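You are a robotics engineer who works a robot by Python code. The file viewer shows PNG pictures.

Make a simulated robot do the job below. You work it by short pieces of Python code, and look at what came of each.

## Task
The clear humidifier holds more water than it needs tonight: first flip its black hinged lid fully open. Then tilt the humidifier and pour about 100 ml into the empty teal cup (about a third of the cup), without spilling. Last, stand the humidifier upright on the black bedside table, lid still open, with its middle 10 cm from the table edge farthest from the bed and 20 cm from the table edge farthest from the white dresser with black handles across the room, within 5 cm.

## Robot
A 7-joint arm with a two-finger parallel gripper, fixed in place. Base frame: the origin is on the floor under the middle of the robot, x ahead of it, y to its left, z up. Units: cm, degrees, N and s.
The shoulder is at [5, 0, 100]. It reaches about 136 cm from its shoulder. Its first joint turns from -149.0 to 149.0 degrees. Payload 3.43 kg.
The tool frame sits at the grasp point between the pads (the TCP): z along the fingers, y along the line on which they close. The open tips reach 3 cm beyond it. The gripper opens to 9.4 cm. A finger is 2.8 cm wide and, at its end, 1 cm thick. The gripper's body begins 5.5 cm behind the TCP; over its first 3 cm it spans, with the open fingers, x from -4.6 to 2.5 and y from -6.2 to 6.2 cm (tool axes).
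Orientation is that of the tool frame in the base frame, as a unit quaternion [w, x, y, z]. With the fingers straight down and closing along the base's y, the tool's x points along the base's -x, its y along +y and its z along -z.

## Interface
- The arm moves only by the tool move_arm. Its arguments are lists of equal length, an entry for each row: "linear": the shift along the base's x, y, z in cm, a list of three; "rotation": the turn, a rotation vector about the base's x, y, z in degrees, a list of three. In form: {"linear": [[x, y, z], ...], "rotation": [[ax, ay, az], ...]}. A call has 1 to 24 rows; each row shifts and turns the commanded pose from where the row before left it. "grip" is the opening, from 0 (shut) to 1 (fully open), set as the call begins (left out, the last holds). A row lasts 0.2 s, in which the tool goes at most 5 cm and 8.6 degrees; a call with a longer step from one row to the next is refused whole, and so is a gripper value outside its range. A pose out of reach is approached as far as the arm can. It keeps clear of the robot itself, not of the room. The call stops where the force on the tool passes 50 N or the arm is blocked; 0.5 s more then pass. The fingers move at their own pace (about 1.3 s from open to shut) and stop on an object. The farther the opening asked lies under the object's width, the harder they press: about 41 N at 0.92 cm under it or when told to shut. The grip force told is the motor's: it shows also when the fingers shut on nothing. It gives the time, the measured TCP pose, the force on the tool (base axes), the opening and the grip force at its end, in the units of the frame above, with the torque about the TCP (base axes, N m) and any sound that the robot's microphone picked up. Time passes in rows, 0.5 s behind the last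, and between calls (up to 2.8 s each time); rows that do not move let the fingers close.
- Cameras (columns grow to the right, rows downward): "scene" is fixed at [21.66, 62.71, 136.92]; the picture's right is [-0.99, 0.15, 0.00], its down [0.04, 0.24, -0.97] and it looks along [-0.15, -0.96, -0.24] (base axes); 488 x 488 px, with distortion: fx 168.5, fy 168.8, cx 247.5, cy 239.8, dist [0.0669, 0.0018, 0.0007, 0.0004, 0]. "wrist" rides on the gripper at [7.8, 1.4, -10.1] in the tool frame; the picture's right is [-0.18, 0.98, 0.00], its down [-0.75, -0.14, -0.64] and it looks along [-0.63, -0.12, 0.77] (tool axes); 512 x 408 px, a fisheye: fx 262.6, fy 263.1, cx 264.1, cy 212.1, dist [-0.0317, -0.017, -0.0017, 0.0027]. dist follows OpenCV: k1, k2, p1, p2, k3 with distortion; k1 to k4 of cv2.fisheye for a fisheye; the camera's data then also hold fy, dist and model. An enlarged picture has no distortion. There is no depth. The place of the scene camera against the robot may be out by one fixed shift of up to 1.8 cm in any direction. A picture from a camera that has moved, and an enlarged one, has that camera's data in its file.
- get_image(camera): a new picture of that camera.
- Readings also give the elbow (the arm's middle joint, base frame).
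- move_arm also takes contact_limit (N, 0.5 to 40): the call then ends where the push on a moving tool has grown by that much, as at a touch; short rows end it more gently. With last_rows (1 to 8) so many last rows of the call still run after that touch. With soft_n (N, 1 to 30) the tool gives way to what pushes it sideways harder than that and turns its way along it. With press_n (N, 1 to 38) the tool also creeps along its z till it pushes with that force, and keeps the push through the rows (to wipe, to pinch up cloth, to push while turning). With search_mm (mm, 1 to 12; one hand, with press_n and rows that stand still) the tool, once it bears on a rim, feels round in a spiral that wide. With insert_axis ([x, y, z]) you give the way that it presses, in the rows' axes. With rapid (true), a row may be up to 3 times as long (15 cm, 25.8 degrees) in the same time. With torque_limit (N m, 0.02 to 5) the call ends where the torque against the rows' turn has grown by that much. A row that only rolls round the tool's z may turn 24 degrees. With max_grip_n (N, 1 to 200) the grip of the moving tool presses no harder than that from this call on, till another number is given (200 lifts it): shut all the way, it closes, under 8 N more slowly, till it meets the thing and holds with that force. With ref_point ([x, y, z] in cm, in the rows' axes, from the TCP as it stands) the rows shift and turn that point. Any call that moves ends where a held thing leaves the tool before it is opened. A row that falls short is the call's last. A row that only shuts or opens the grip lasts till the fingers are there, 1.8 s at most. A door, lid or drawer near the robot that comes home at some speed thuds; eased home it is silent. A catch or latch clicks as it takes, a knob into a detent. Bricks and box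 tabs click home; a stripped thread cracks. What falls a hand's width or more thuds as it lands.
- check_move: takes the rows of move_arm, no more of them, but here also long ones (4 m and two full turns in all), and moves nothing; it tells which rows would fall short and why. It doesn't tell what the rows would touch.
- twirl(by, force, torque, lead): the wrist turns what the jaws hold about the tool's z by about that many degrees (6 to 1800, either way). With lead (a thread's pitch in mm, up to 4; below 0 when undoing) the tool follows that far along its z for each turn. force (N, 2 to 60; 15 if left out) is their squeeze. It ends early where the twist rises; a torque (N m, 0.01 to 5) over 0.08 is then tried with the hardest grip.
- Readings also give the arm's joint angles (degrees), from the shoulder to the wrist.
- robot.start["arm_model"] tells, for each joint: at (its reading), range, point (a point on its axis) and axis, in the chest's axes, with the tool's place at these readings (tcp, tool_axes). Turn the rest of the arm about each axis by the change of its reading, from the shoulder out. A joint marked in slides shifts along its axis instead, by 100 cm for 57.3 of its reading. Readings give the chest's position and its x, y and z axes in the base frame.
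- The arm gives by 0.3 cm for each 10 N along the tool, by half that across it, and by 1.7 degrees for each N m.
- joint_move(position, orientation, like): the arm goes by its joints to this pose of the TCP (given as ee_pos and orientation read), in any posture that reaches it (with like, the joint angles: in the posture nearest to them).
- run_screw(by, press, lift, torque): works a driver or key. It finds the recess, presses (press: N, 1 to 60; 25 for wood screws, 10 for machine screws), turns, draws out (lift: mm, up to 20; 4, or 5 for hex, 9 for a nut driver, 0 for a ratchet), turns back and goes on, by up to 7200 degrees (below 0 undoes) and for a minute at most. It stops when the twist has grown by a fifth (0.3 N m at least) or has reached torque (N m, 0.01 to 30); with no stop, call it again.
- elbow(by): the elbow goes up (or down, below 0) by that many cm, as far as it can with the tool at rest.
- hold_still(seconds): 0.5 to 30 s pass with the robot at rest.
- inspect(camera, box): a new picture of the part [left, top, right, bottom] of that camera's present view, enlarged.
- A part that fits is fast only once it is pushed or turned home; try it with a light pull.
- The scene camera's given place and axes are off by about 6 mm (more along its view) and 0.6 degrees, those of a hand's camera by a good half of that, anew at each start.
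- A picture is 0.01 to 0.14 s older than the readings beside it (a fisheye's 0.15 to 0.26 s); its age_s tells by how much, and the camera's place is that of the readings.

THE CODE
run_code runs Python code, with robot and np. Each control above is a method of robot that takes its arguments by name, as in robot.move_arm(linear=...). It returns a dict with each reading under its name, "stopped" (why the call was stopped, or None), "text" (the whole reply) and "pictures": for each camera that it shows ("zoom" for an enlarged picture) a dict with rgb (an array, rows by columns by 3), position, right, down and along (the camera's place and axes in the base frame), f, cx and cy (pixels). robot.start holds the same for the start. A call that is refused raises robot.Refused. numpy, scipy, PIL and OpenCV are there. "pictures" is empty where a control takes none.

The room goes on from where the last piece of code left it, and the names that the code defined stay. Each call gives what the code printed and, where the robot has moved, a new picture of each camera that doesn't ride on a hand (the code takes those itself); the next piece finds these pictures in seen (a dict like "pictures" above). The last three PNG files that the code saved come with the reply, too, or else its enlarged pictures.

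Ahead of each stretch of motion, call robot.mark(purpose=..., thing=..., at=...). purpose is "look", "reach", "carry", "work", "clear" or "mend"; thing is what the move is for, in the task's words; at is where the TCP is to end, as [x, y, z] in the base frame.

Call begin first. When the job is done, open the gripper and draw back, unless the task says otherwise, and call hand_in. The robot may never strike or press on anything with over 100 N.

Request:
begin()

```text
The code runs in /workdir/runs/start0.
time_s: 0.0
ee_pos: [62.19, -34.95, 103.95]
orientation: [0.0, 0.0, 1.0, 0.001]
wrist_force: [-1.2, 0.1, 0.2]
wrist_torque: [0.0, 0.01, 0.02]
opening: 9.4
grasp_force: 0.0
joint angles: [31.4, 109.7, 6.5, 5.6, 0.0, -109.7, -31.4]
elbow: [54.16, -29.94, 120.58]
chest position: [0.08, -0.01, 100.04]
chest axes: [[1.0, 0.0, 0.0], [0.0, 1.0, 0.0], [0.0, 0.0, 1.0]]
at 0 s; pictures: scene
```

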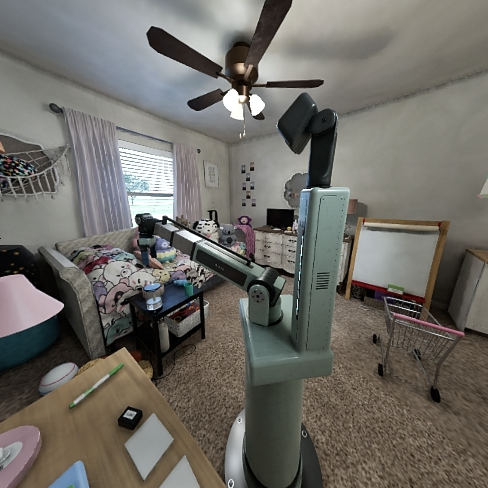

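```python
from PIL import Image
import cv2, json
print({k:v for k,v in robot.start.items() if k not in('pictures',)})
def sv(p,n,s=1):
    im=Image.fromarray(np.asarray(p['rgb']).astype('uint8'))
    if s!=1: im=im.resize((int(im.width*s),int(im.height*s)),Image.LANCZOS)
    im.save(n)
def info(p): return {k:v for k,v in p.items() if k!='rgb'}
r=robot.inspect(camera='scene',box=[110,240,230,360]); Z0=r['pictures']['zoom']; print(info(Z0)); sv(Z0,'z0.png',2)
r=robot.get_image(camera='wrist'); W0=r['pictures']['wrist']; print(info(W0)); sv(W0,'w0.png',2)
S0=robot.start['pictures']['scene']; print(info(S0)); sv(S0,'s0.png',2)
```

```text
{'stopped': None, 'text': 'time_s: 0.0\nee_pos: [62.19, -34.95, 103.95]\norientation: [0.0, 0.0, 1.0, 0.001]\nwrist_force: [-1.2, 0.1, 0.2]\nwrist_torque: [0.0, 0.01, 0.02]\nopening: 9.4\ngrasp_force: 0.0\njoint angles: [31.4, 109.7, 6.5, 5.6, 0.0, -109.7, -31.4]\nelbow: [54.16, -29.94, 120.58]\nchest position: [0.08, -0.01, 100.04]\nchest axes: [[1.0, 0.0, 0.0], [0.0, 1.0, 0.0], [0.0, 0.0, 1.0]]', 'time_s': 0.0, 'ee_pos': [62.19, -34.95, 103.95], 'orientation': [0.0, 0.0, 1.0, 0.001], 'wrist_force': [-1.2, 0.1, 0.2], 'wrist_torque': [0.0, 0.01, 0.02], 'opening': 9.4, 'grasp_force': 0.0, 'joint angles': [31.4, 109.7, 6.5, 5.6, 0.0, -109.7, -31.4], 'elbow': [54.16, -29.94, 120.58], 'chest position': [0.08, -0.01, 100.04], 'chest axes': [[1.0, 0.0, 0.0], [0.0, 1.0, 0.0], [0.0, 0.0, 1.0]], 'arm_model': {'at': [31.39, 109.71, 6.51, 5.63, 0.0, -109.7, -31.39], 'range': [[-147.0, 147.0], [38.0, 138.0], [0.0, 19.0], [0.0, 19.0], [-164.0, 164.0], [-115.0, 115.0], [-172.0, 172.0]], 'point': [[5.0, 0.0, -13.0], [5.0, 0.0, 0.0], [44.68, -24.21, 16.65], [54.18, -30.01, 20.63], [54.18, -30.01, 20.63], [62.22, -34.91, 24.01], [62.22, -34.91, 17.51]], 'axis':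 [[0.0, 0.0, -1.0], [-0.5209, -0.8536, 0.0], [0.8036, -0.4904, 0.3372], [0.8036, -0.4904, 0.3372], [0.8036, -0.4904, 0.3372], [-0.5209, -0.8536, 0.0001], [0.0, -0.0001, -1.0]], 'slides': [False, False, True, True, False, False, False], 'tcp': [62.22, -34.91, 4.01], 'tool_axes': [[-1.0, 0.0, 0.0], [0.0, 1.0, -0.0001], [0.0, -0.0001, -1.0]]}}
{'position': array([ 21.66,  62.71, 136.92]), 'right': array([-0.9888,  0.1496,  0.    ]), 'down': array([ 0.0362,  0.2392, -0.9703]), 'along': array([-0.1451, -0.9594, -0.2419]), 'f': 709.5, 'cx': 557.7, 'cy': -0.7, 'age_s': 0.073}
{'position': array([ 54.49, -33.54, 113.99]), 'right': array([0.1847, 0.9828, 0.001 ]), 'down': array([ 0.7532, -0.1422,  0.6422]), 'along': array([ 0.6313, -0.1178, -0.7665]), 'f': 262.6, 'cx': 264.1, 'cy': 212.1, 'fy': 263.1, 'dist': array([-0.0317, -0.017 , -0.0017,  0.0027]), 'model': 'fisheye', 'age_s': 0.18}
{'position': array([ 21.66,  62.71, 136.92]), 'right': array([-0.9888,  0.1496,  0.    ]), 'down': array([ 0.0362,  0.2392, -0.9703]), 'along': array([-0.1451, -0.9594, -0.2419]), 'f': 168.5, 'cx': 247.5, 'cy': 239.8, 'fy': 168.8, 'dist': array([0.0669, 0.0018, 0.0007, 0.0004, 0.    ]), 'model': 'radial', 'age_s': 0.073}
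at 0 s; pictures: z0.png, w0.png, s0.png
```

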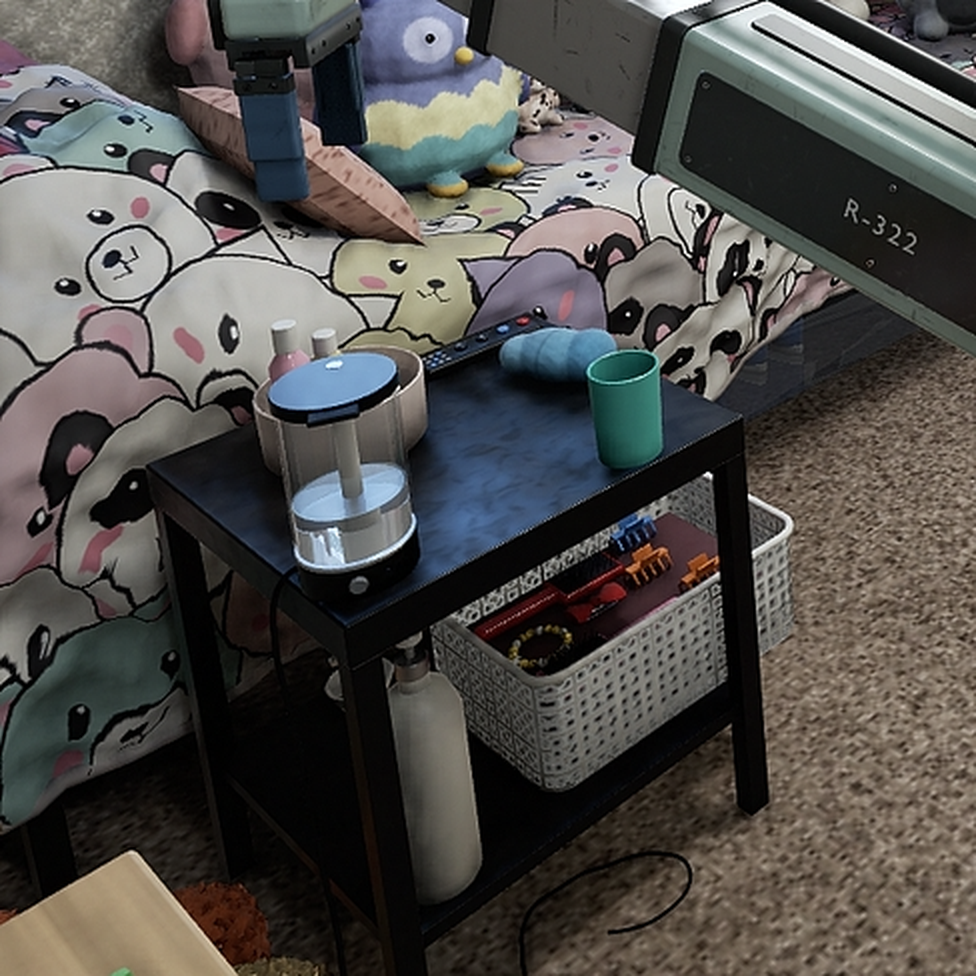

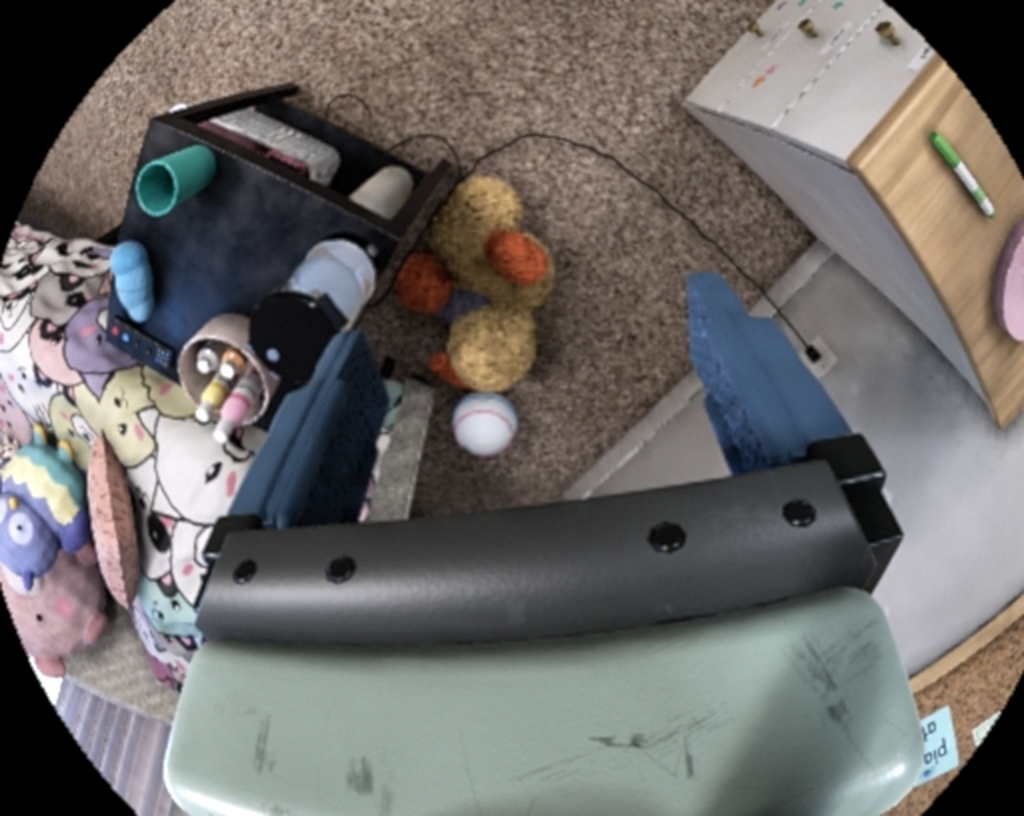

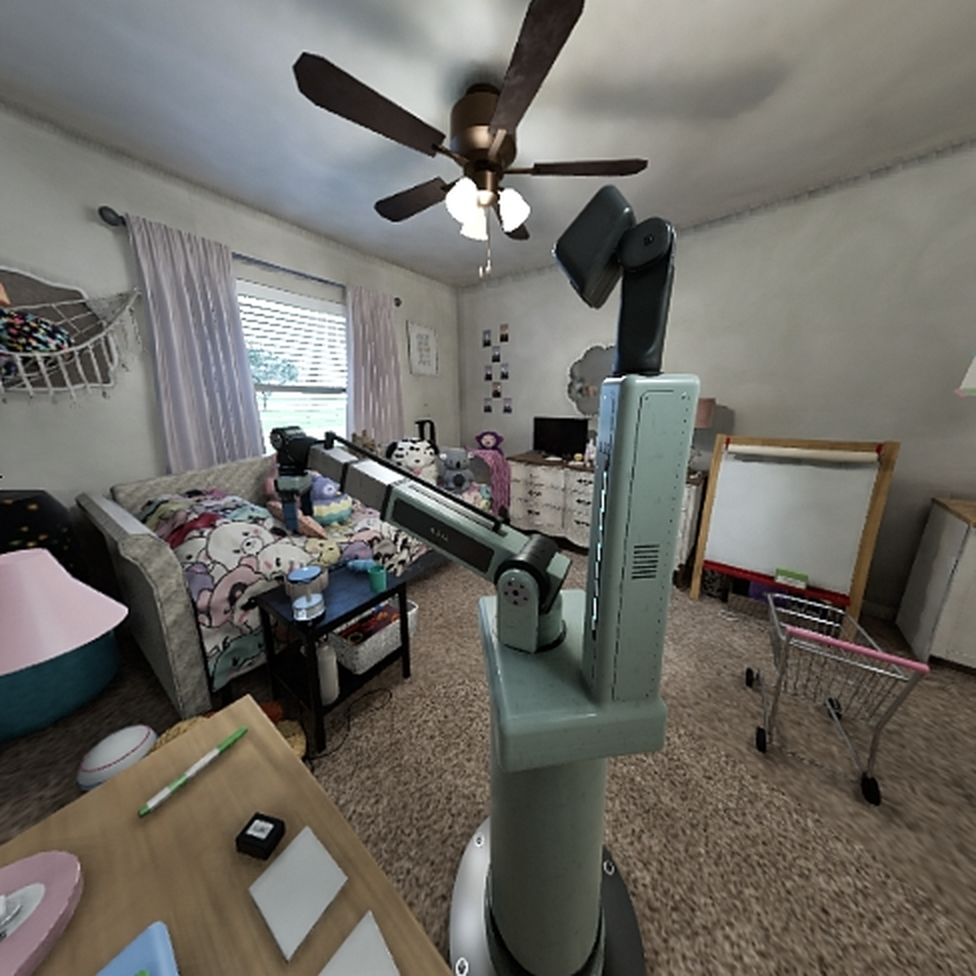

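```python
r=robot.inspect(camera='scene',box=[132,275,177,320]); Z1=r['pictures']['zoom']; print(info(Z1),Z1['rgb'].shape); sv(Z1,'z1.png',2)
r=robot.inspect(camera='wrist',box=[105,100,215,210]); Z2=r['pictures']['zoom']; print(info(Z2),Z2['rgb'].shape); sv(Z2,'z2.png',2)
r=robot.inspect(camera='wrist',box=[40,30,240,230]); Z3=r['pictures']['zoom']; print(info(Z3),Z3['rgb'].shape); sv(Z3,'z3.png',2)
```

```text
{'position': array([ 21.66,  62.71, 136.92]), 'right': array([-0.9888,  0.1496,  0.    ]), 'down': array([ 0.0362,  0.2392, -0.9703]), 'along': array([-0.1451, -0.9594, -0.2419]), 'f': 1868.1, 'cx': 1245.3, 'cy': -376.8, 'age_s': 0.073} (488, 488, 3)
{'position': array([ 54.49, -33.54, 113.99]), 'right': array([0.1847, 0.9828, 0.001 ]), 'down': array([ 0.7532, -0.1422,  0.6422]), 'along': array([ 0.6313, -0.1178, -0.7665]), 'f': 873.6, 'cx': 677.3, 'cy': 497.7, 'age_s': 0.18} (512, 512, 3)
{'position': array([ 54.49, -33.54, 113.99]), 'right': array([0.1847, 0.9828, 0.001 ]), 'down': array([ 0.7532, -0.1422,  0.6422]), 'along': array([ 0.6313, -0.1178, -0.7665]), 'f': 228.4, 'cx': 489.6, 'cy': 489.6, 'age_s': 0.18} (512, 512, 3)
at 0 s; pictures: z1.png, z2.png, z3.png
```

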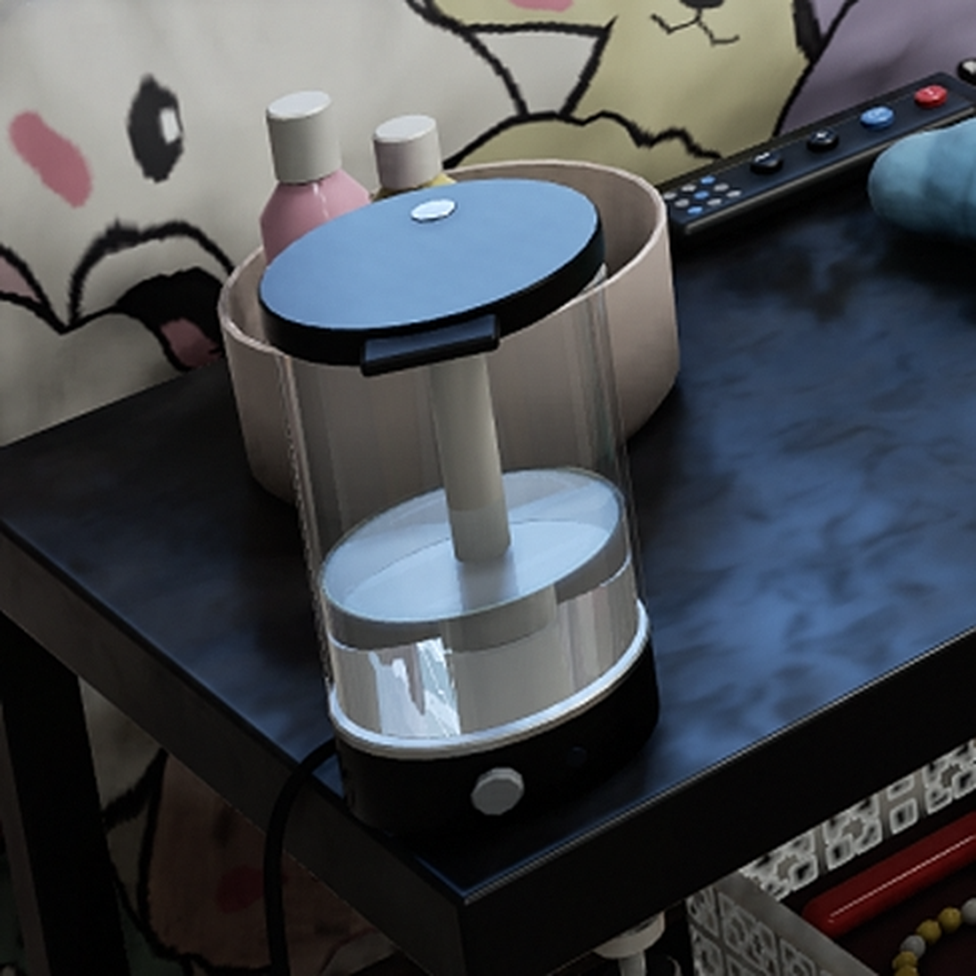

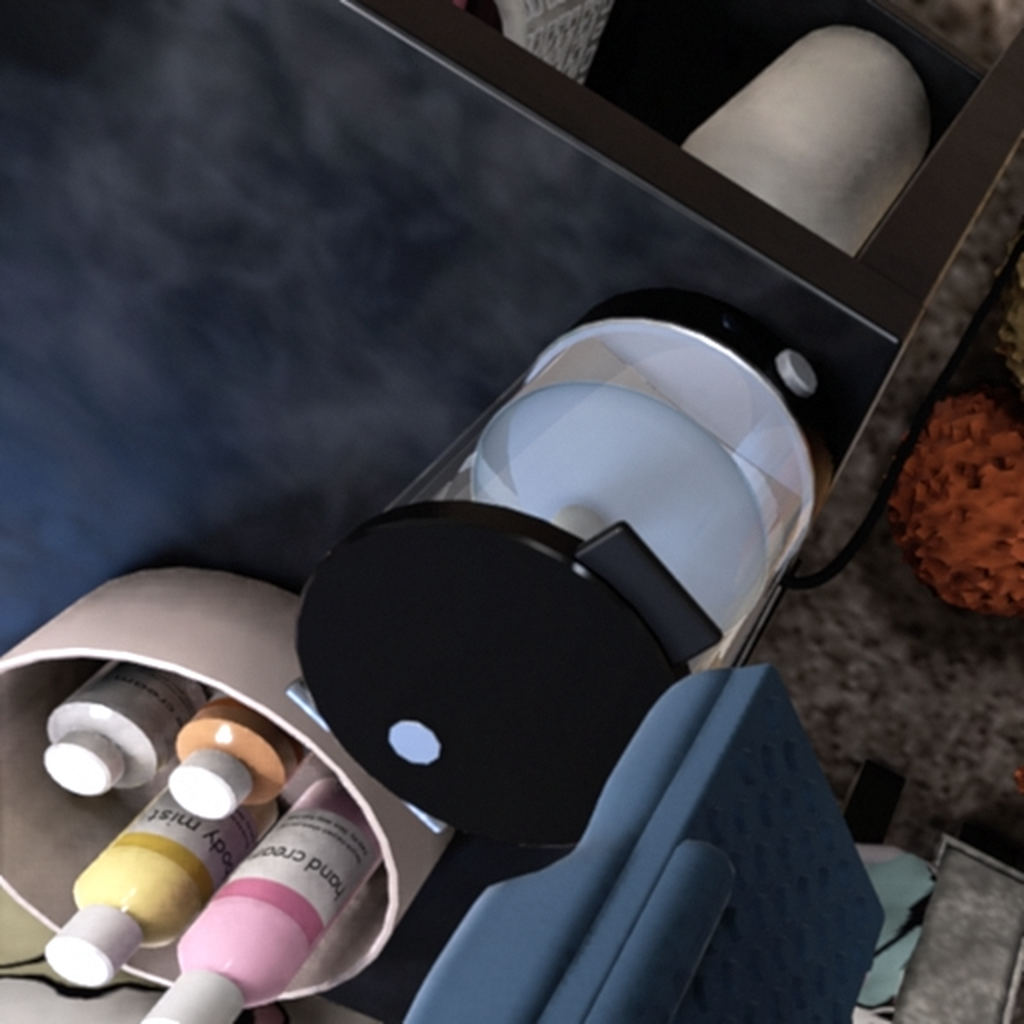

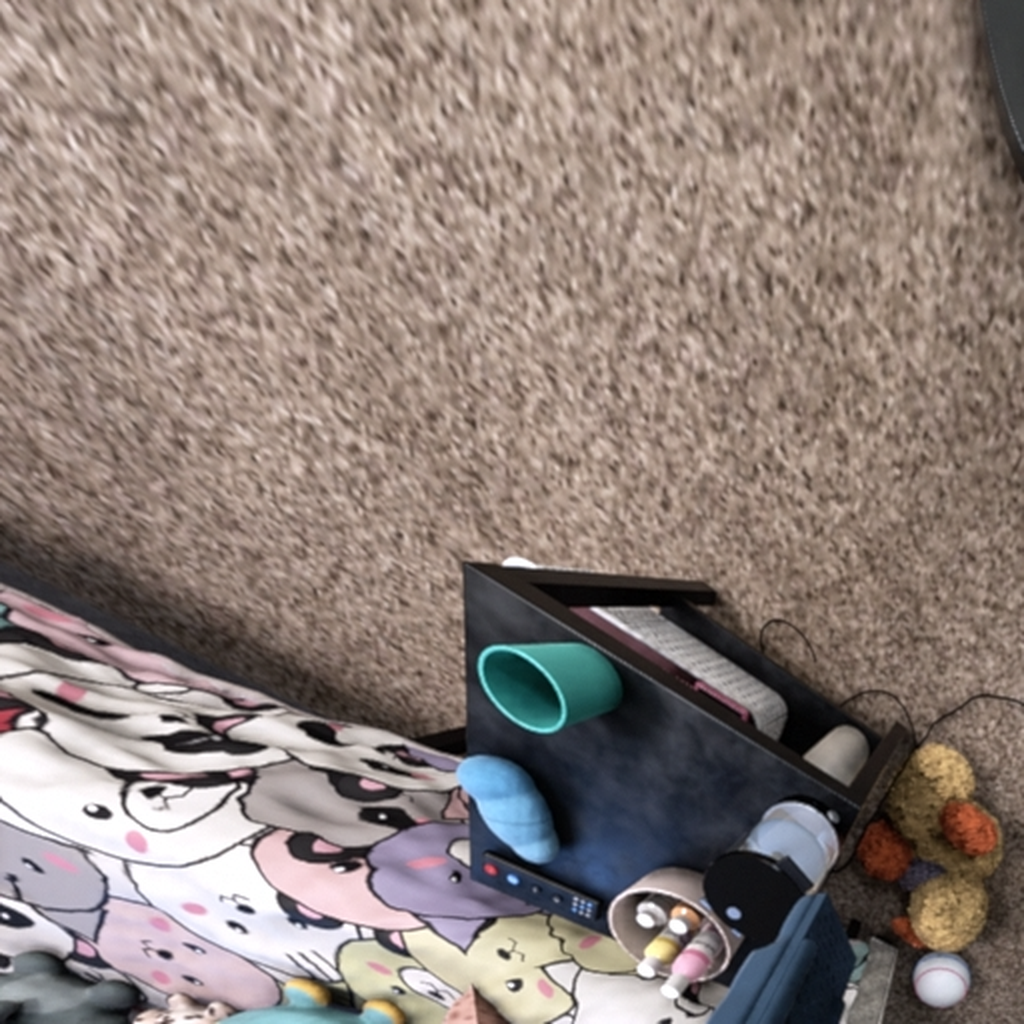

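```python
np.set_printoptions(precision=2,suppress=True)
from scipy.spatial.transform import Rotation as Rot
def ray(p,u,v,s=1):
    u=(u+0.5)/s-0.5; v=(v+0.5)/s-0.5
    K=np.array([[p['f'],0,p['cx']],[0,p.get('fy',p['f']),p['cy']],[0,0,1.]])
    pt=np.array([[[u,v]]],float)
    m=p.get('model')
    if m=='fisheye': x,y=cv2.fisheye.undistortPoints(pt,K,np.array(p['dist'],float))[0,0]
    elif m=='radial': x,y=cv2.undistortPointsIter(pt,K,np.array(p['dist'],float),None,None,(3,100,1e-9))[0,0]
    else: x,y=(u-p['cx'])/p['f'],(v-p['cy'])/p['f']
    d=x*np.array(p['right'])+y*np.array(p['down'])+np.array(p['along'])
    return np.array(p['position'],float),d/np.linalg.norm(d)
def proj(p,P,s=1):
    P=np.atleast_2d(P)-np.array(p['position'])
    c=np.stack([P@np.array(p['right']),P@np.array(p['down']),P@np.array(p['along'])],1)
    K=np.array([[p['f'],0,p['cx']],[0,p.get('fy',p['f']),p['cy']],[0,0,1.]])
    m=p.get('model')
    if m=='fisheye': uv=cv2.fisheye.projectPoints(c[None],np.zeros(3),np.zeros(3),K,np.array(p['dist'],float))[0][0]
    elif m=='radial': uv=cv2.projectPoints(c,np.zeros(3),np.zeros(3),K,np.array(p['dist'],float))[0][:,0]
    else: uv=c[:,:2]/c[:,2:]*p['f']+[p['cx'],p['cy']]
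    return (uv+0.5)*s-0.5
def tri(*rs):
    A=np.zeros((3,3));b=np.zeros(3)
    for o,d in rs:
        M=np.eye(3)-np.outer(d,d);A+=M;b+=M@o
    P=np.linalg.solve(A,b)
    return P,np.array([np.linalg.norm(np.cross(P-o,d)) for o,d in rs])
def onz(r,z):
    o,d=r; return o+d*(z-o[2])/d[2]
for n,a,b in [('corner near',ray(Z1,464,899,2),ray(Z2,897,342,2)),('corner far',ray(Z0,742,418,2),ray(Z3,465,563,2)),
  ('nozzle',ray(Z1,433,210,2),ray(Z2,414,741,2)),('button',ray(Z1,497,792,2),ray(Z2,799,371,2)),
  ('tab1',ray(Z1,364,364,2),ray(Z2,721,636,2)),('tab2',ray(Z1,499,337,2),ray(Z2,623,521,2)),
  ('cuptop',ray(Z0,622,366,2),ray(Z3,521,688,2)),('red',ray(Z1,931,95,2),ray(Z3,491,869,2)),('blue',ray(Z1,877,117,2),ray(Z3,513,879,2)),
  ('yellowcap',ray(Z1,405,127,2),ray(Z2,79,958,2)),('pinkcap',ray(Z1,299,103,2),ray(Z3,668,992,2))]:
    print(n,*tri(a,b))
r=robot.inspect(camera='scene',box=[165,265,210,310]); Z4=r['pictures']['zoom']; sv(Z4,'z4.png',2)
r=robot.inspect(camera='wrist',box=[58,55,118,115]); Z5=r['pictures']['zoom']; sv(Z5,'z5.png',2)
r=robot.inspect(camera='wrist',box=[80,140,170,230]); Z6=r['pictures']['zoom']; sv(Z6,'z6.png',2)
```

```text
corner near [ 72.2  -52.77  54.04] [0.2 0.2]
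corner far [ 42.07 -83.02  53.5 ] [0.7 0.7]
nozzle [ 74.02 -62.65  74.  ] [0.06 0.06]
button [ 71.95 -55.71  55.92] [0.2 0.2]
tab1 [ 72.98 -53.7   73.28] [0.03 0.03]
tab2 [ 69.42 -54.79  73.3 ] [0.16 0.16]
cuptop [ 52.63 -76.48  64.46] [0.44 0.44]
red [  69.46 -103.22   57.51] [0.46 0.46]
blue [  71.35 -101.58   57.43] [0.39 0.39]
yellowcap [ 83.17 -83.31  67.29] [0.01 0.01]
pinkcap [ 85.24 -79.78  70.24] [0.08 0.08]
at 0 s; pictures: z4.png, z5.png, z6.png
```

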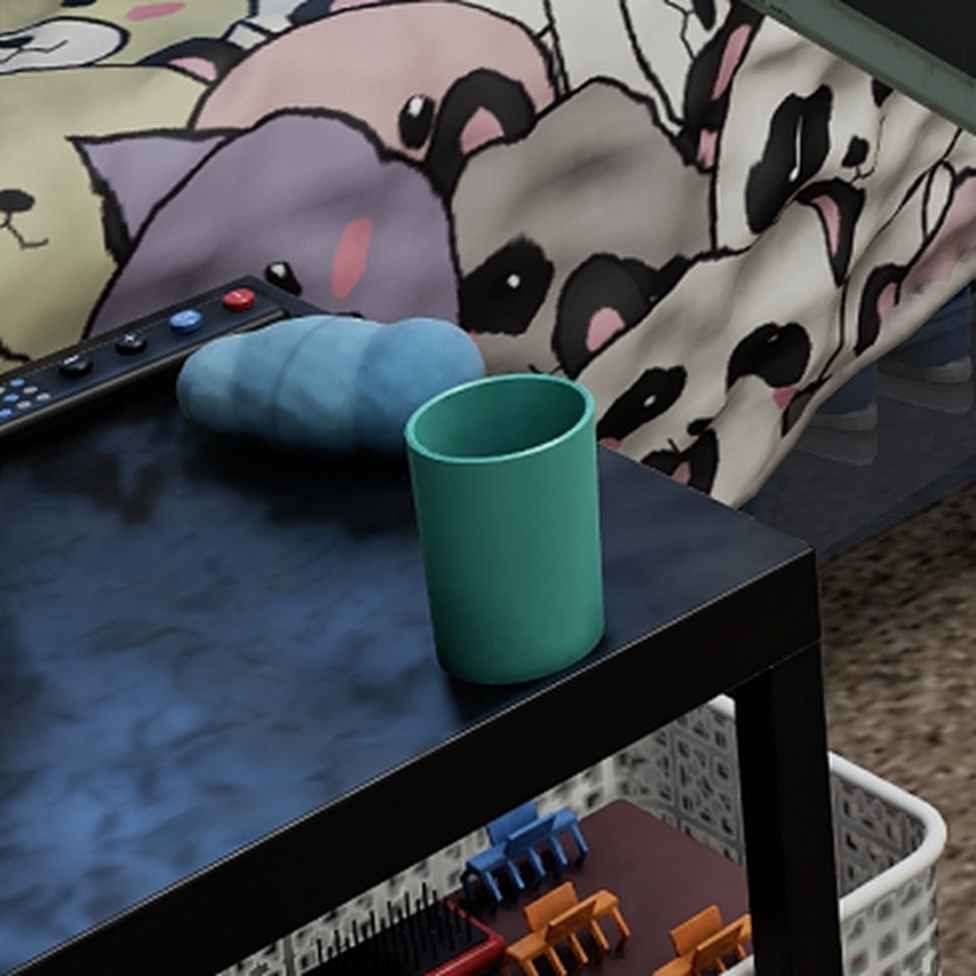

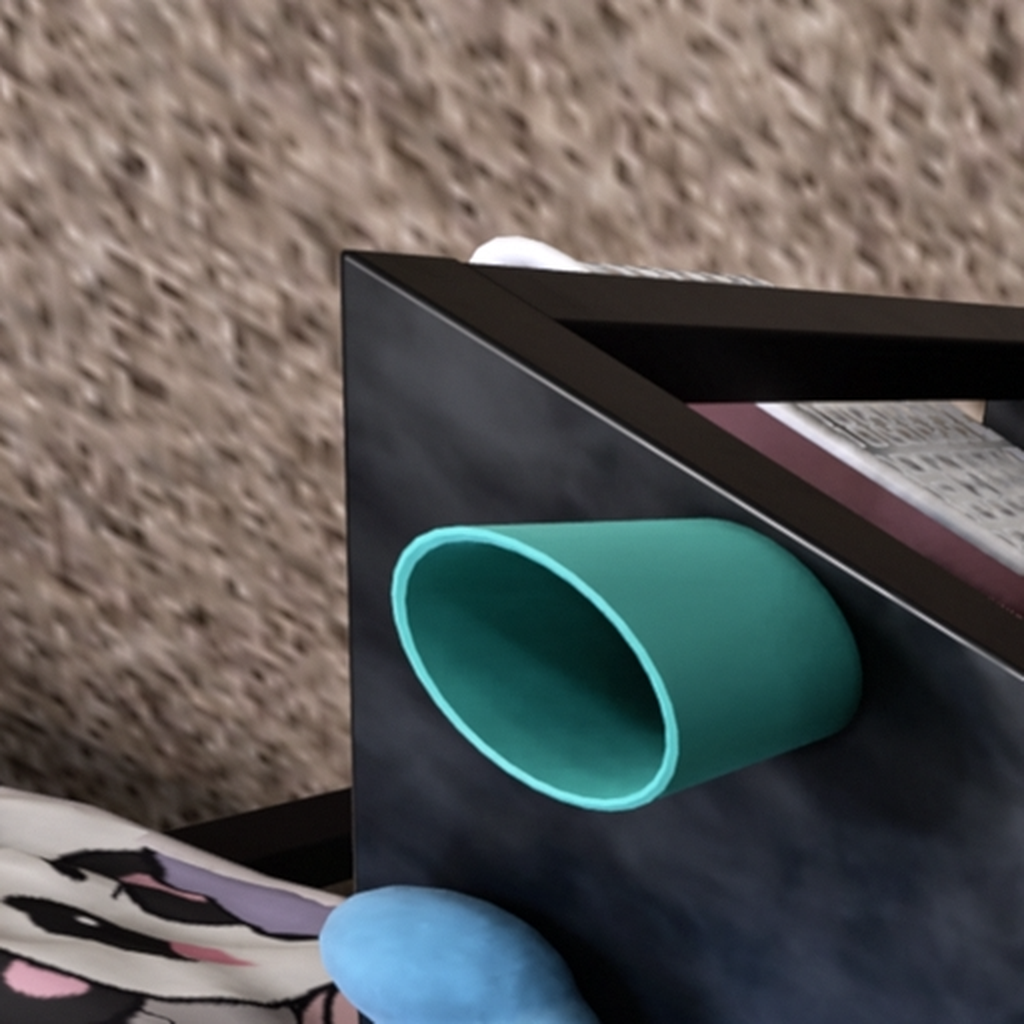

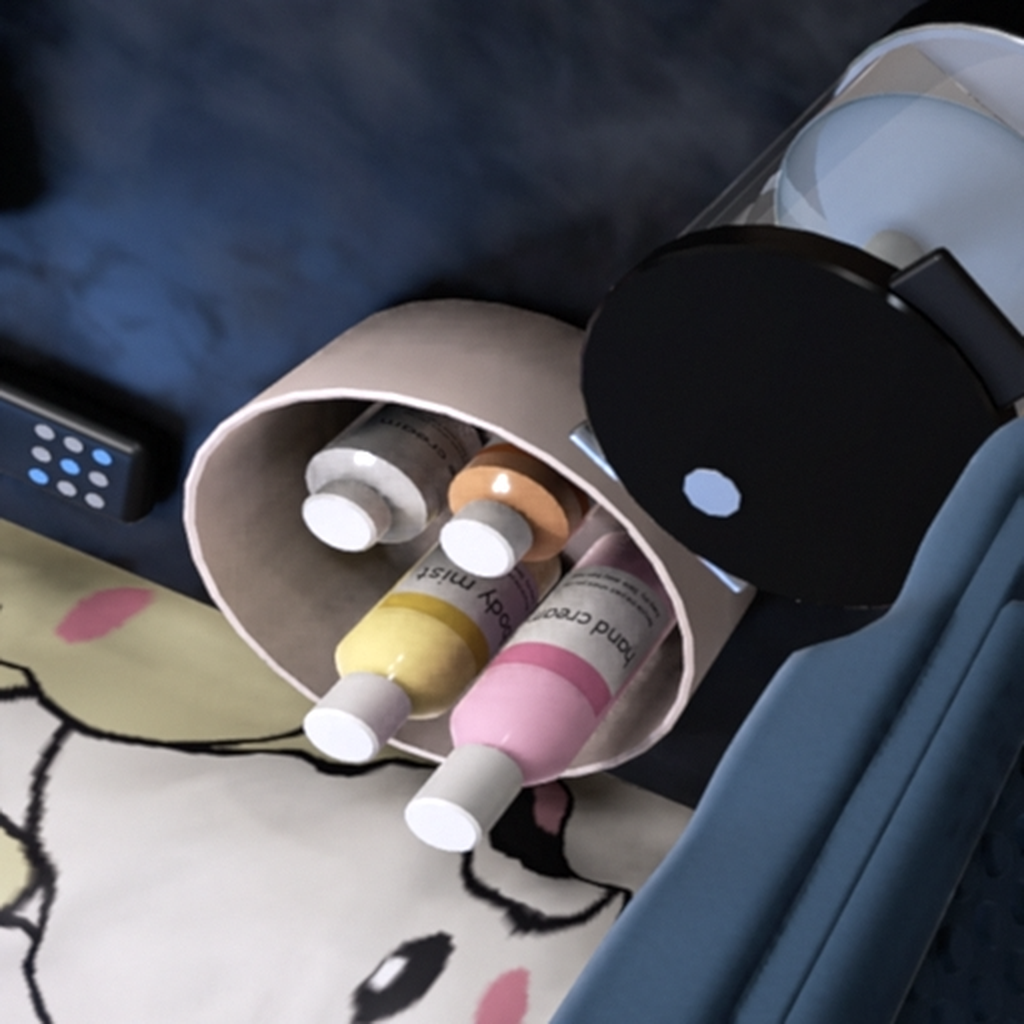

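```python
def fitc(P):
    P=np.array(P)[:,:2];A=np.c_[2*P,np.ones(len(P))];b=(P**2).sum(1)
    s=np.linalg.lstsq(A,b,rcond=None)[0];r=np.sqrt(s[2]+s[0]**2+s[1]**2)
    return s[:2],r,np.linalg.norm(P-s[:2],axis=1)-r
lidW=[(298,640),(320,572),(380,527),(440,516),(500,528),(570,562),(630,612),(672,668),(310,700),(360,771),(440,822),(520,843),(570,845)]
lidS=[(260,293),(300,240),(380,203),(450,184),(520,179),(580,195),(599,222),(570,266),(500,302),(400,324),(320,327),(275,313)]
for z in (73.5,74):
    print(z,fitc([onz(ray(Z2,*p,2),z) for p in lidW]));print(z,fitc([onz(ray(Z1,*p,2),z) for p in lidS]))
for n,p in dict(h1=(292,686),h2=(440,828),t1=(623,521),t2=(721,636),t3=(577,555),t4=(677,667)).items(): print(n,onz(ray(Z2,*p,2),73.3))
cupW=[(393,595),(410,546),(460,527),(520,541),(580,582),(640,653),(678,740),(660,795),(610,810),(540,787),(470,735),(415,660)]
cupS=[(406,432),(430,398),(480,379),(530,373),(575,383),(594,405),(575,433),(520,456),(460,463),(420,455)]
for z in (64,64.5,65):
    print(z,fitc([onz(ray(Z5,*p,2),z) for p in cupW])[:2],fitc([onz(ray(Z4,*p,2),z) for p in cupS])[:2])
print(tri(ray(Z4,812,548,2),ray(Z5,343,253,2)))
basW=[(184,510),(220,425),(330,388),(450,408),(560,462),(660,575),(693,660),(665,735),(580,774),(280,675),(220,605)]
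basS=[(219,315),(235,270),(480,163),(560,160),(630,175),(667,210),(650,248),(610,283),(250,345)]
for z in (62,63,64):
    print(z,fitc([onz(ray(Z6,*p,2),z) for p in basW])[:2],fitc([onz(ray(Z1,*p,2),z) for p in basS])[:2])
print('corner3',onz(ray(Z0,147,466,2),54))
```

```text
73.5 (array([ 73.41, -60.17]), np.float64(4.9014729350584805), array([-0.07, -0.11, -0.01,  0.1 ,  0.05, -0.03, -0.05,  0.05,  0.03,
        0.11,  0.03, -0.07, -0.02]))
73.5 (array([ 73.24, -60.57]), np.float64(5.032840969356144), array([ 0.06,  0.01, -0.06,  0.07,  0.04, -0.12, -0.04,  0.11,  0.09,
       -0.15, -0.04,  0.01]))
74 (array([ 73.18, -59.85]), np.float64(4.840945978586965), array([-0.07, -0.11, -0.01,  0.1 ,  0.05, -0.03, -0.05,  0.04,  0.03,
        0.11,  0.03, -0.07, -0.02]))
74 (array([ 72.83, -59.6 ]), np.float64(4.9931623114448564), array([ 0.06,  0.01, -0.06,  0.06,  0.04, -0.12, -0.04,  0.11,  0.09,
       -0.15, -0.04,  0.01]))
h1 [ 72.29 -65.43  73.3 ]
h2 [ 77.18 -63.93  73.3 ]
t1 [ 69.58 -54.76  73.3 ]
t2 [ 73.   -53.69  73.3 ]
t3 [ 70.21 -56.3   73.3 ]
t4 [ 73.64 -55.19  73.3 ]
64 (array([ 53.27, -76.55]), np.float64(3.380880303883651)) (array([ 52.39, -77.64]), np.float64(3.608841405501818))
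64.5 (array([ 53.28, -76.12]), np.float64(3.347064737731578)) (array([ 52.18, -76.67]), np.float64(3.5840961956463286))
65 (array([ 53.29, -75.69]), np.float64(3.313249171580021)) (array([ 51.97, -75.71]), np.float64(3.559350985787352))
(array([ 42.01, -82.98,  53.66]), array([0.71, 0.71]))
62 (array([ 82.1 , -82.01]), np.float64(7.591063456643387)) (array([ 82.02, -82.64]), np.float64(7.870613896435075))
63 (array([ 81.57, -81.08]), np.float64(7.445053388234332)) (array([ 81.21, -80.7 ]), np.float64(7.765560320669123))
64 (array([ 81.04, -80.14]), np.float64(7.2990433198240545)) (array([ 80.4 , -78.76]), np.float64(7.660506744902218))
corner3 [101.74 -82.52  54.  ]
at 0 s; pictures: none, as the robot has not moved
```

```python
r=robot.inspect(camera='scene',box=[118,208,182,272]); Z7=r['pictures']['zoom']; sv(Z7,'z7.png',2)
r=robot.inspect(camera='scene',box=[230,190,370,330]); Z8=r['pictures']['zoom']; sv(Z8,'z8.png',2)
r=robot.inspect(camera='wrist',box=[150,30,290,170]); Z9=r['pictures']['zoom']; sv(Z9,'z9.png',2)
```

```text
at 0 s; pictures: z7.png, z8.png, z9.png
```

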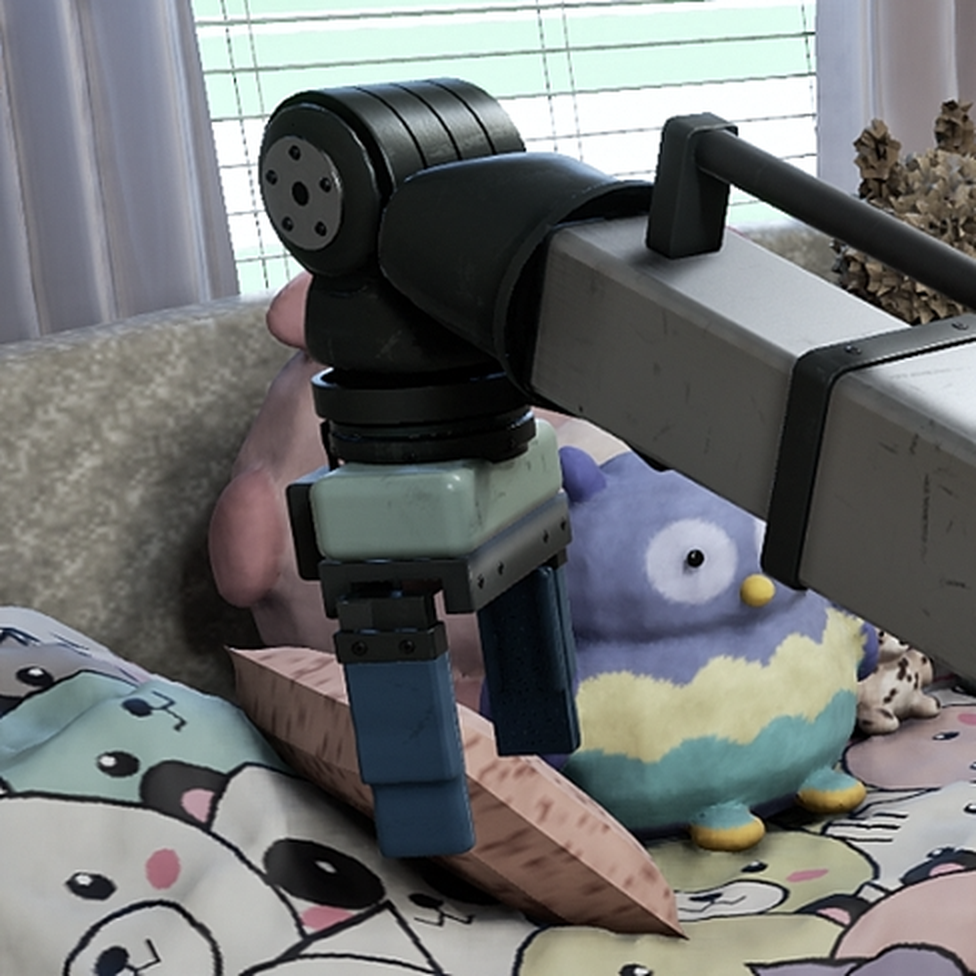

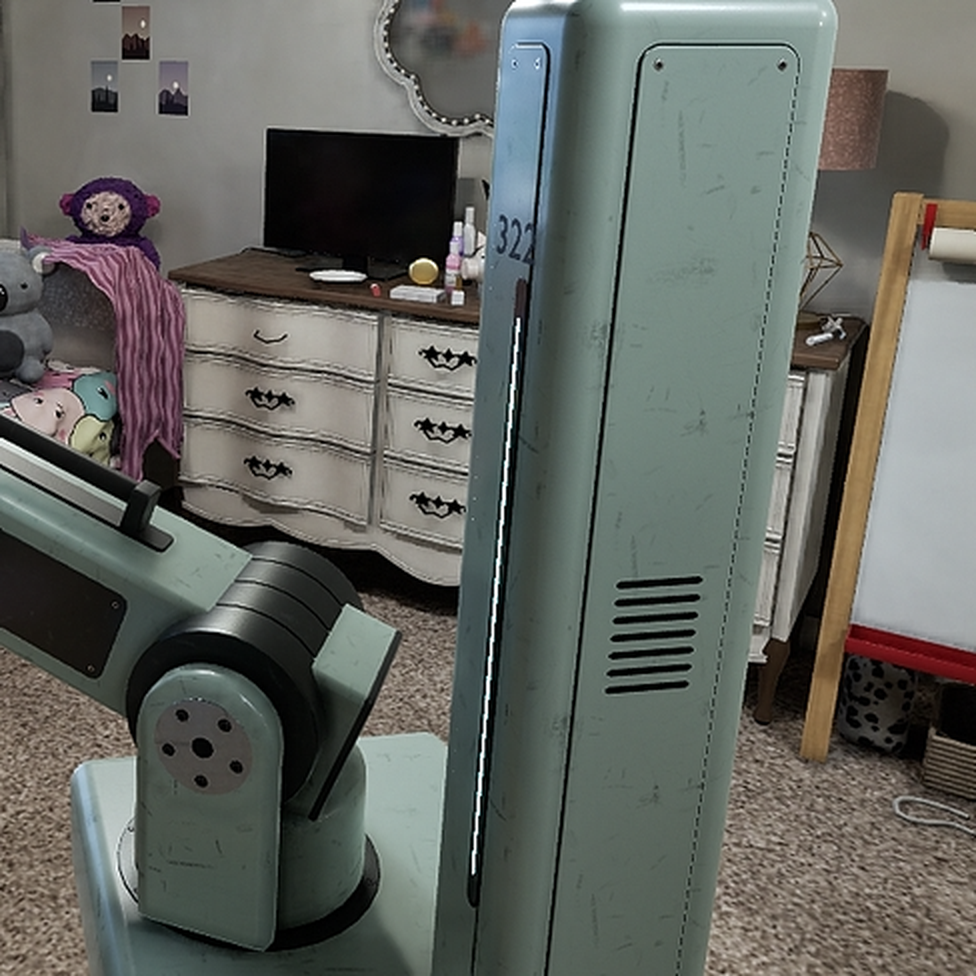

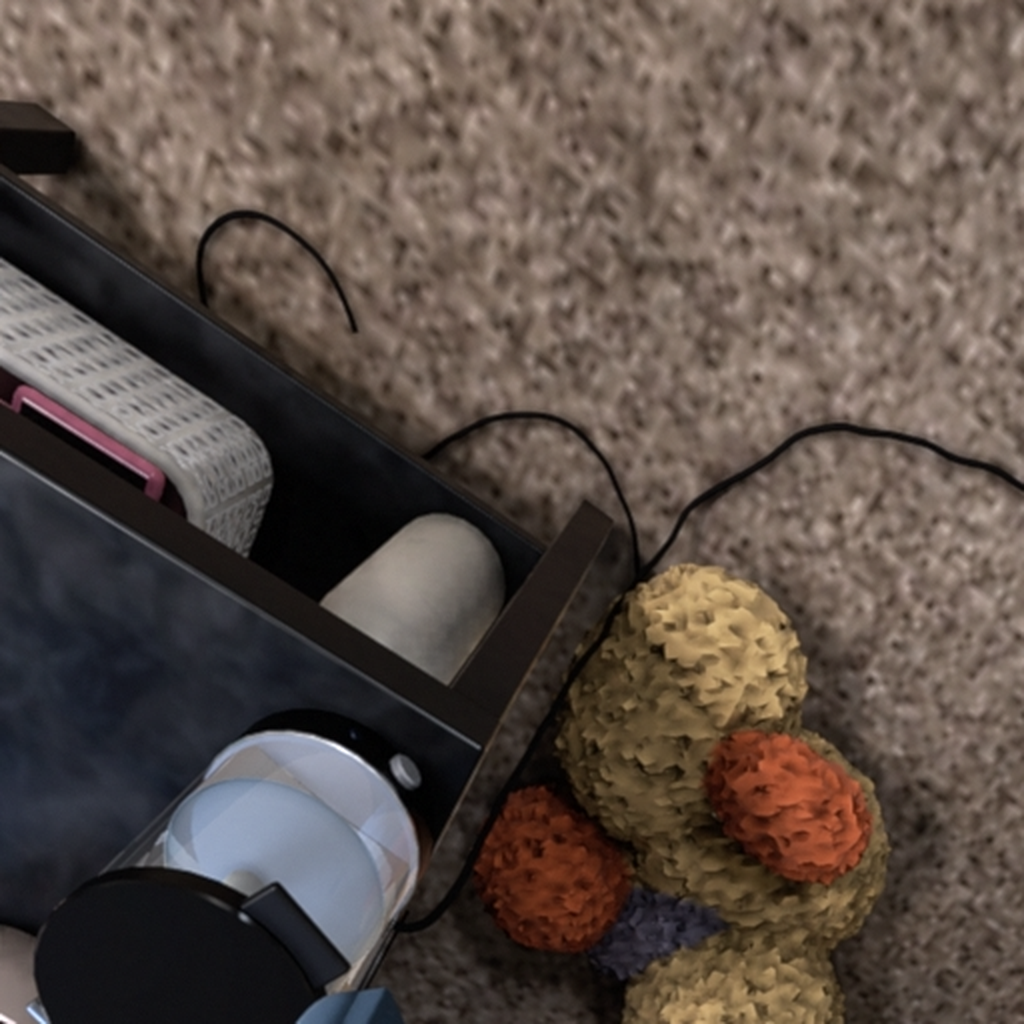

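```python
T=np.array([62.19,-34.95,103.95])
print(proj(Z7,[T+[1.4,-4.7,-3],T+[-1.4,-4.7,-3],T+[1.4,5.7,-3],T+[-1.4,5.7,-3]],2))
print(proj(Z7,[T+[0,0,20]+k*np.array([.5209,.8536,0]) for k in (3,4,5,6)],2))
print(proj(Z8,[np.array([5,0,100])+k*np.array([.5209,.8536,0]) for k in (4,5,6,7,8,9)],2))
print('leg foot near', onz(ray(Z9,612,523,2),0), 'far',onz(ray(Z3,712,583,2),0), onz(ray(Z0,769,806,2),0))
for z in (52,53,54,55): print(z,onz(ray(Z9,479,748,2),z),onz(ray(Z5,343,253,2),z),onz(ray(Z1,464,899,2),z),onz(ray(Z4,812,548,2),z))
```

```text
[[487.65 794.38]
 [564.76 790.54]
 [371.18 899.55]
 [457.25 894.82]]
[[306.39 231.22]
 [277.98 235.25]
 [248.98 239.38]
 [219.37 243.58]]
[[228.38 721.81]
 [222.78 730.74]
 [217.02 739.92]
 [211.11 749.34]
 [205.03 759.02]
 [198.78 768.98]]
leg foot near [ 73.71 -53.65   0.  ] far [ 43.21 -82.61   0.  ] [ 41.88 -85.65   0.  ]
52 [ 72.97 -53.4   52.  ] [ 42.32 -83.8   52.  ] [ 73.22 -55.6   52.  ] [ 41.91 -86.74  52.  ]
53 [ 72.68 -53.08  53.  ] [ 42.52 -82.99  53.  ] [ 72.61 -54.21  53.  ] [ 41.67 -84.98  53.  ]
54 [ 72.38 -52.76  54.  ] [ 42.72 -82.18  54.  ] [ 72.01 -52.82  54.  ] [ 41.44 -83.22  54.  ]
55 [ 72.08 -52.44  55.  ] [ 42.91 -81.37  55.  ] [ 71.4  -51.42  55.  ] [ 41.2  -81.46  55.  ]
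at 0 s; pictures: none, as the robot has not moved
```

```python
def Rq(q): return Rot.from_quat([q[1],q[2],q[3],q[0]])
st={'p':np.array(robot.start['ee_pos']),'R':Rq(robot.start['orientation'])}
LOG=[]
def show(r):
    LOG.append(r)
    print(r['text'] if r.get('stopped') else '\n'.join(l for l in r['text'].split('\n') if not l.startswith(('chest','elbow'))))
def rows(poses):
    p,R=st['p'],st['R'];L=[];A=[]
    for q,Q in poses:
        L.append([float(x) for x in q-p]);A.append([float(x) for x in (Q*R.inv()).as_rotvec(degrees=True)]);p,R=q,Q
    return L,A
def run(poses,**kw):
    L,A=rows(poses)
    r=robot.move_arm(linear=L,rotation=A,**kw);show(r)
    if r.get('stopped'): st['p'],st['R']=np.array(r['ee_pos']),Rq(r['orientation'])
    else: st['p'],st['R']=poses[-1]
    return r
def chk(poses):
    L,A=rows(poses);print(robot.check_move(linear=L,rotation=A)['text'])
def ease(n):
    w=np.sin(np.pi*(np.arange(n)+.5)/n)**0.7;return np.cumsum(w)/w.sum()
def line(p1,R1,n,p0=None,R0=None):
    p0=st['p'] if p0 is None else p0;R0=st['R'] if R0 is None else R0
    rv=(R1*R0.inv()).as_rotvec()
    return [(p0+(np.array(p1)-p0)*s,Rot.from_rotvec(rv*s)*R0) for s in ease(n)]
UP=np.array([0,0,1.])
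b=np.array([0.293,-0.956,0]);b/=np.linalg.norm(b)
def Rflip(pitch,bb=None):
    bb=b if bb is None else bb
    p=np.radians(pitch);z=np.cos(p)*bb-np.sin(p)*UP;x=-np.sin(p)*bb-np.cos(p)*UP
    return Rot.from_matrix(np.c_[x,np.cross(z,x),z])
Rp=Rflip(25);Pp=np.array([72.5,-56,71])-b*10+UP*1
print(Pp,(Rp*st['R'].inv()).magnitude()*57.3)
chk(line(Pp,Rp,18))
rv=(Rp*st['R'].inv()).as_rotvec()
Rm=Rot.from_rotvec(rv*0.5)*st['R'];Pm=st['p']+(Pp-st['p'])*0.55
print(Pm,Rm.as_matrix())
robot.mark(purpose='reach',thing='black hinged lid of the humidifier',at=[float(x) for x in Pm])
r=run(line(Pm,Rm,9))
W1=robot.get_image(camera='wrist')['pictures']['wrist'];sv(W1,'w1.png',2)
```

```text
[ 69.57 -46.44  72.  ] 94.66004063383255
every row is in reach
[ 66.25 -41.27  86.38] [[-0.74  0.58  0.34]
 [ 0.42  0.79 -0.45]
 [-0.53 -0.19 -0.83]]
time_s: 2.2
ee_pos: [66.49, -41.25, 86.36]
orientation: [0.237, 0.273, 0.916, -0.176]
wrist_force: [-0.3, 0.0, 0.6]
wrist_torque: [0.0, 0.0, -0.01]
opening: 9.4
grasp_force: 0.1
joint angles: [30.5, 92.6, 4.3, 3.5, -14.4, -61.2, 6.2]
joints allow a turn about the tool's z of: [160.0, -170.0]
at 2 s; pictures: scene, w1.png
```

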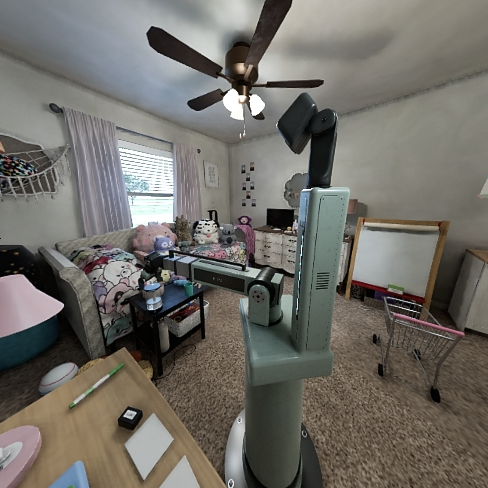

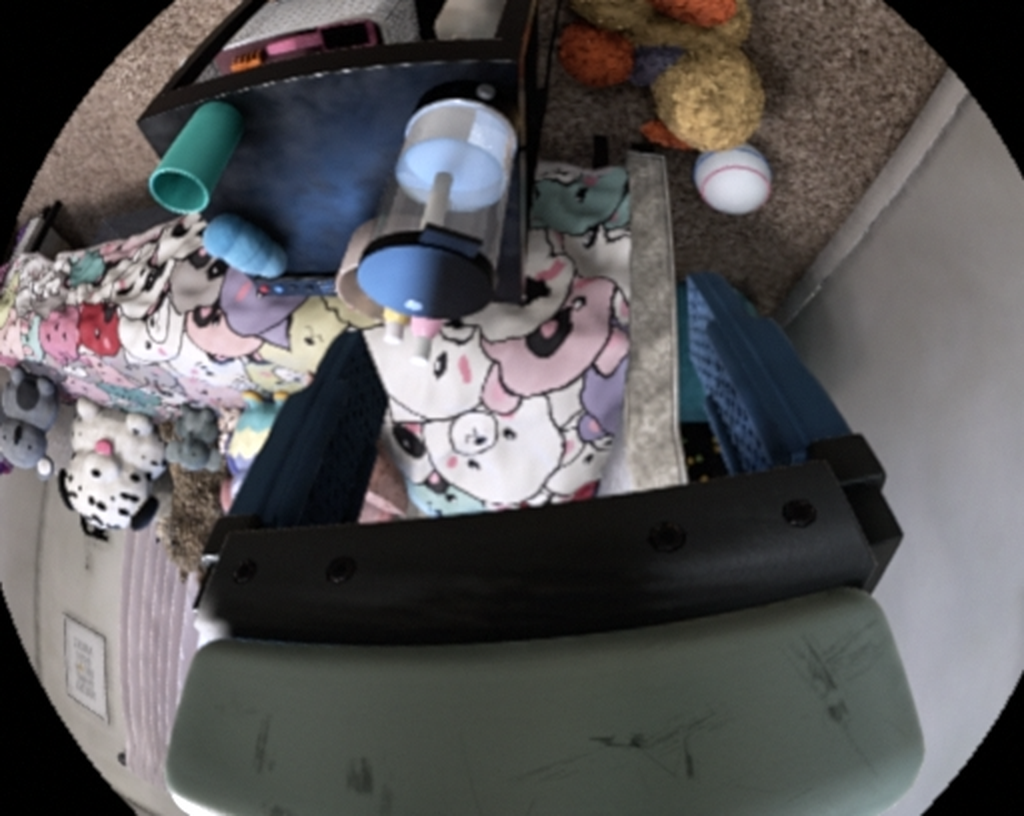

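```python
def zoom(cam,box,name,s=2):
    p=robot.inspect(camera=cam,box=box)['pictures']['zoom']; sv(p,name,s); return p
A1=zoom('wrist',[160,20,305,165],'a1.png');print(info(A1))
A2=zoom('wrist',[172,90,257,175],'a2.png');print(info(A2))
A3=zoom('wrist',[60,38,135,113],'a3.png');print(info(A3))
```

```text
{'position': array([ 58.34, -32.28,  90.29]), 'right': array([ 0.71,  0.7 , -0.09]), 'down': array([ 0.26, -0.14,  0.96]), 'along': array([ 0.65, -0.7 , -0.28]), 'f': 612.5, 'cx': 363.7, 'cy': 623.4, 'age_s': 0.173}
{'position': array([ 58.34, -32.28,  90.29]), 'right': array([ 0.71,  0.7 , -0.09]), 'down': array([ 0.26, -0.14,  0.96]), 'along': array([ 0.65, -0.7 , -0.28]), 'f': 1308.0, 'cx': 537.3, 'cy': 697.7, 'age_s': 0.173}
{'position': array([ 58.34, -32.28,  90.29]), 'right': array([ 0.71,  0.7 , -0.09]), 'down': array([ 0.26, -0.14,  0.96]), 'along': array([ 0.65, -0.7 , -0.28]), 'f': 594.3, 'cx': 854.9, 'cy': 751.3, 'age_s': 0.173}
at 2 s; pictures: a1.png, a2.png, a3.png
```

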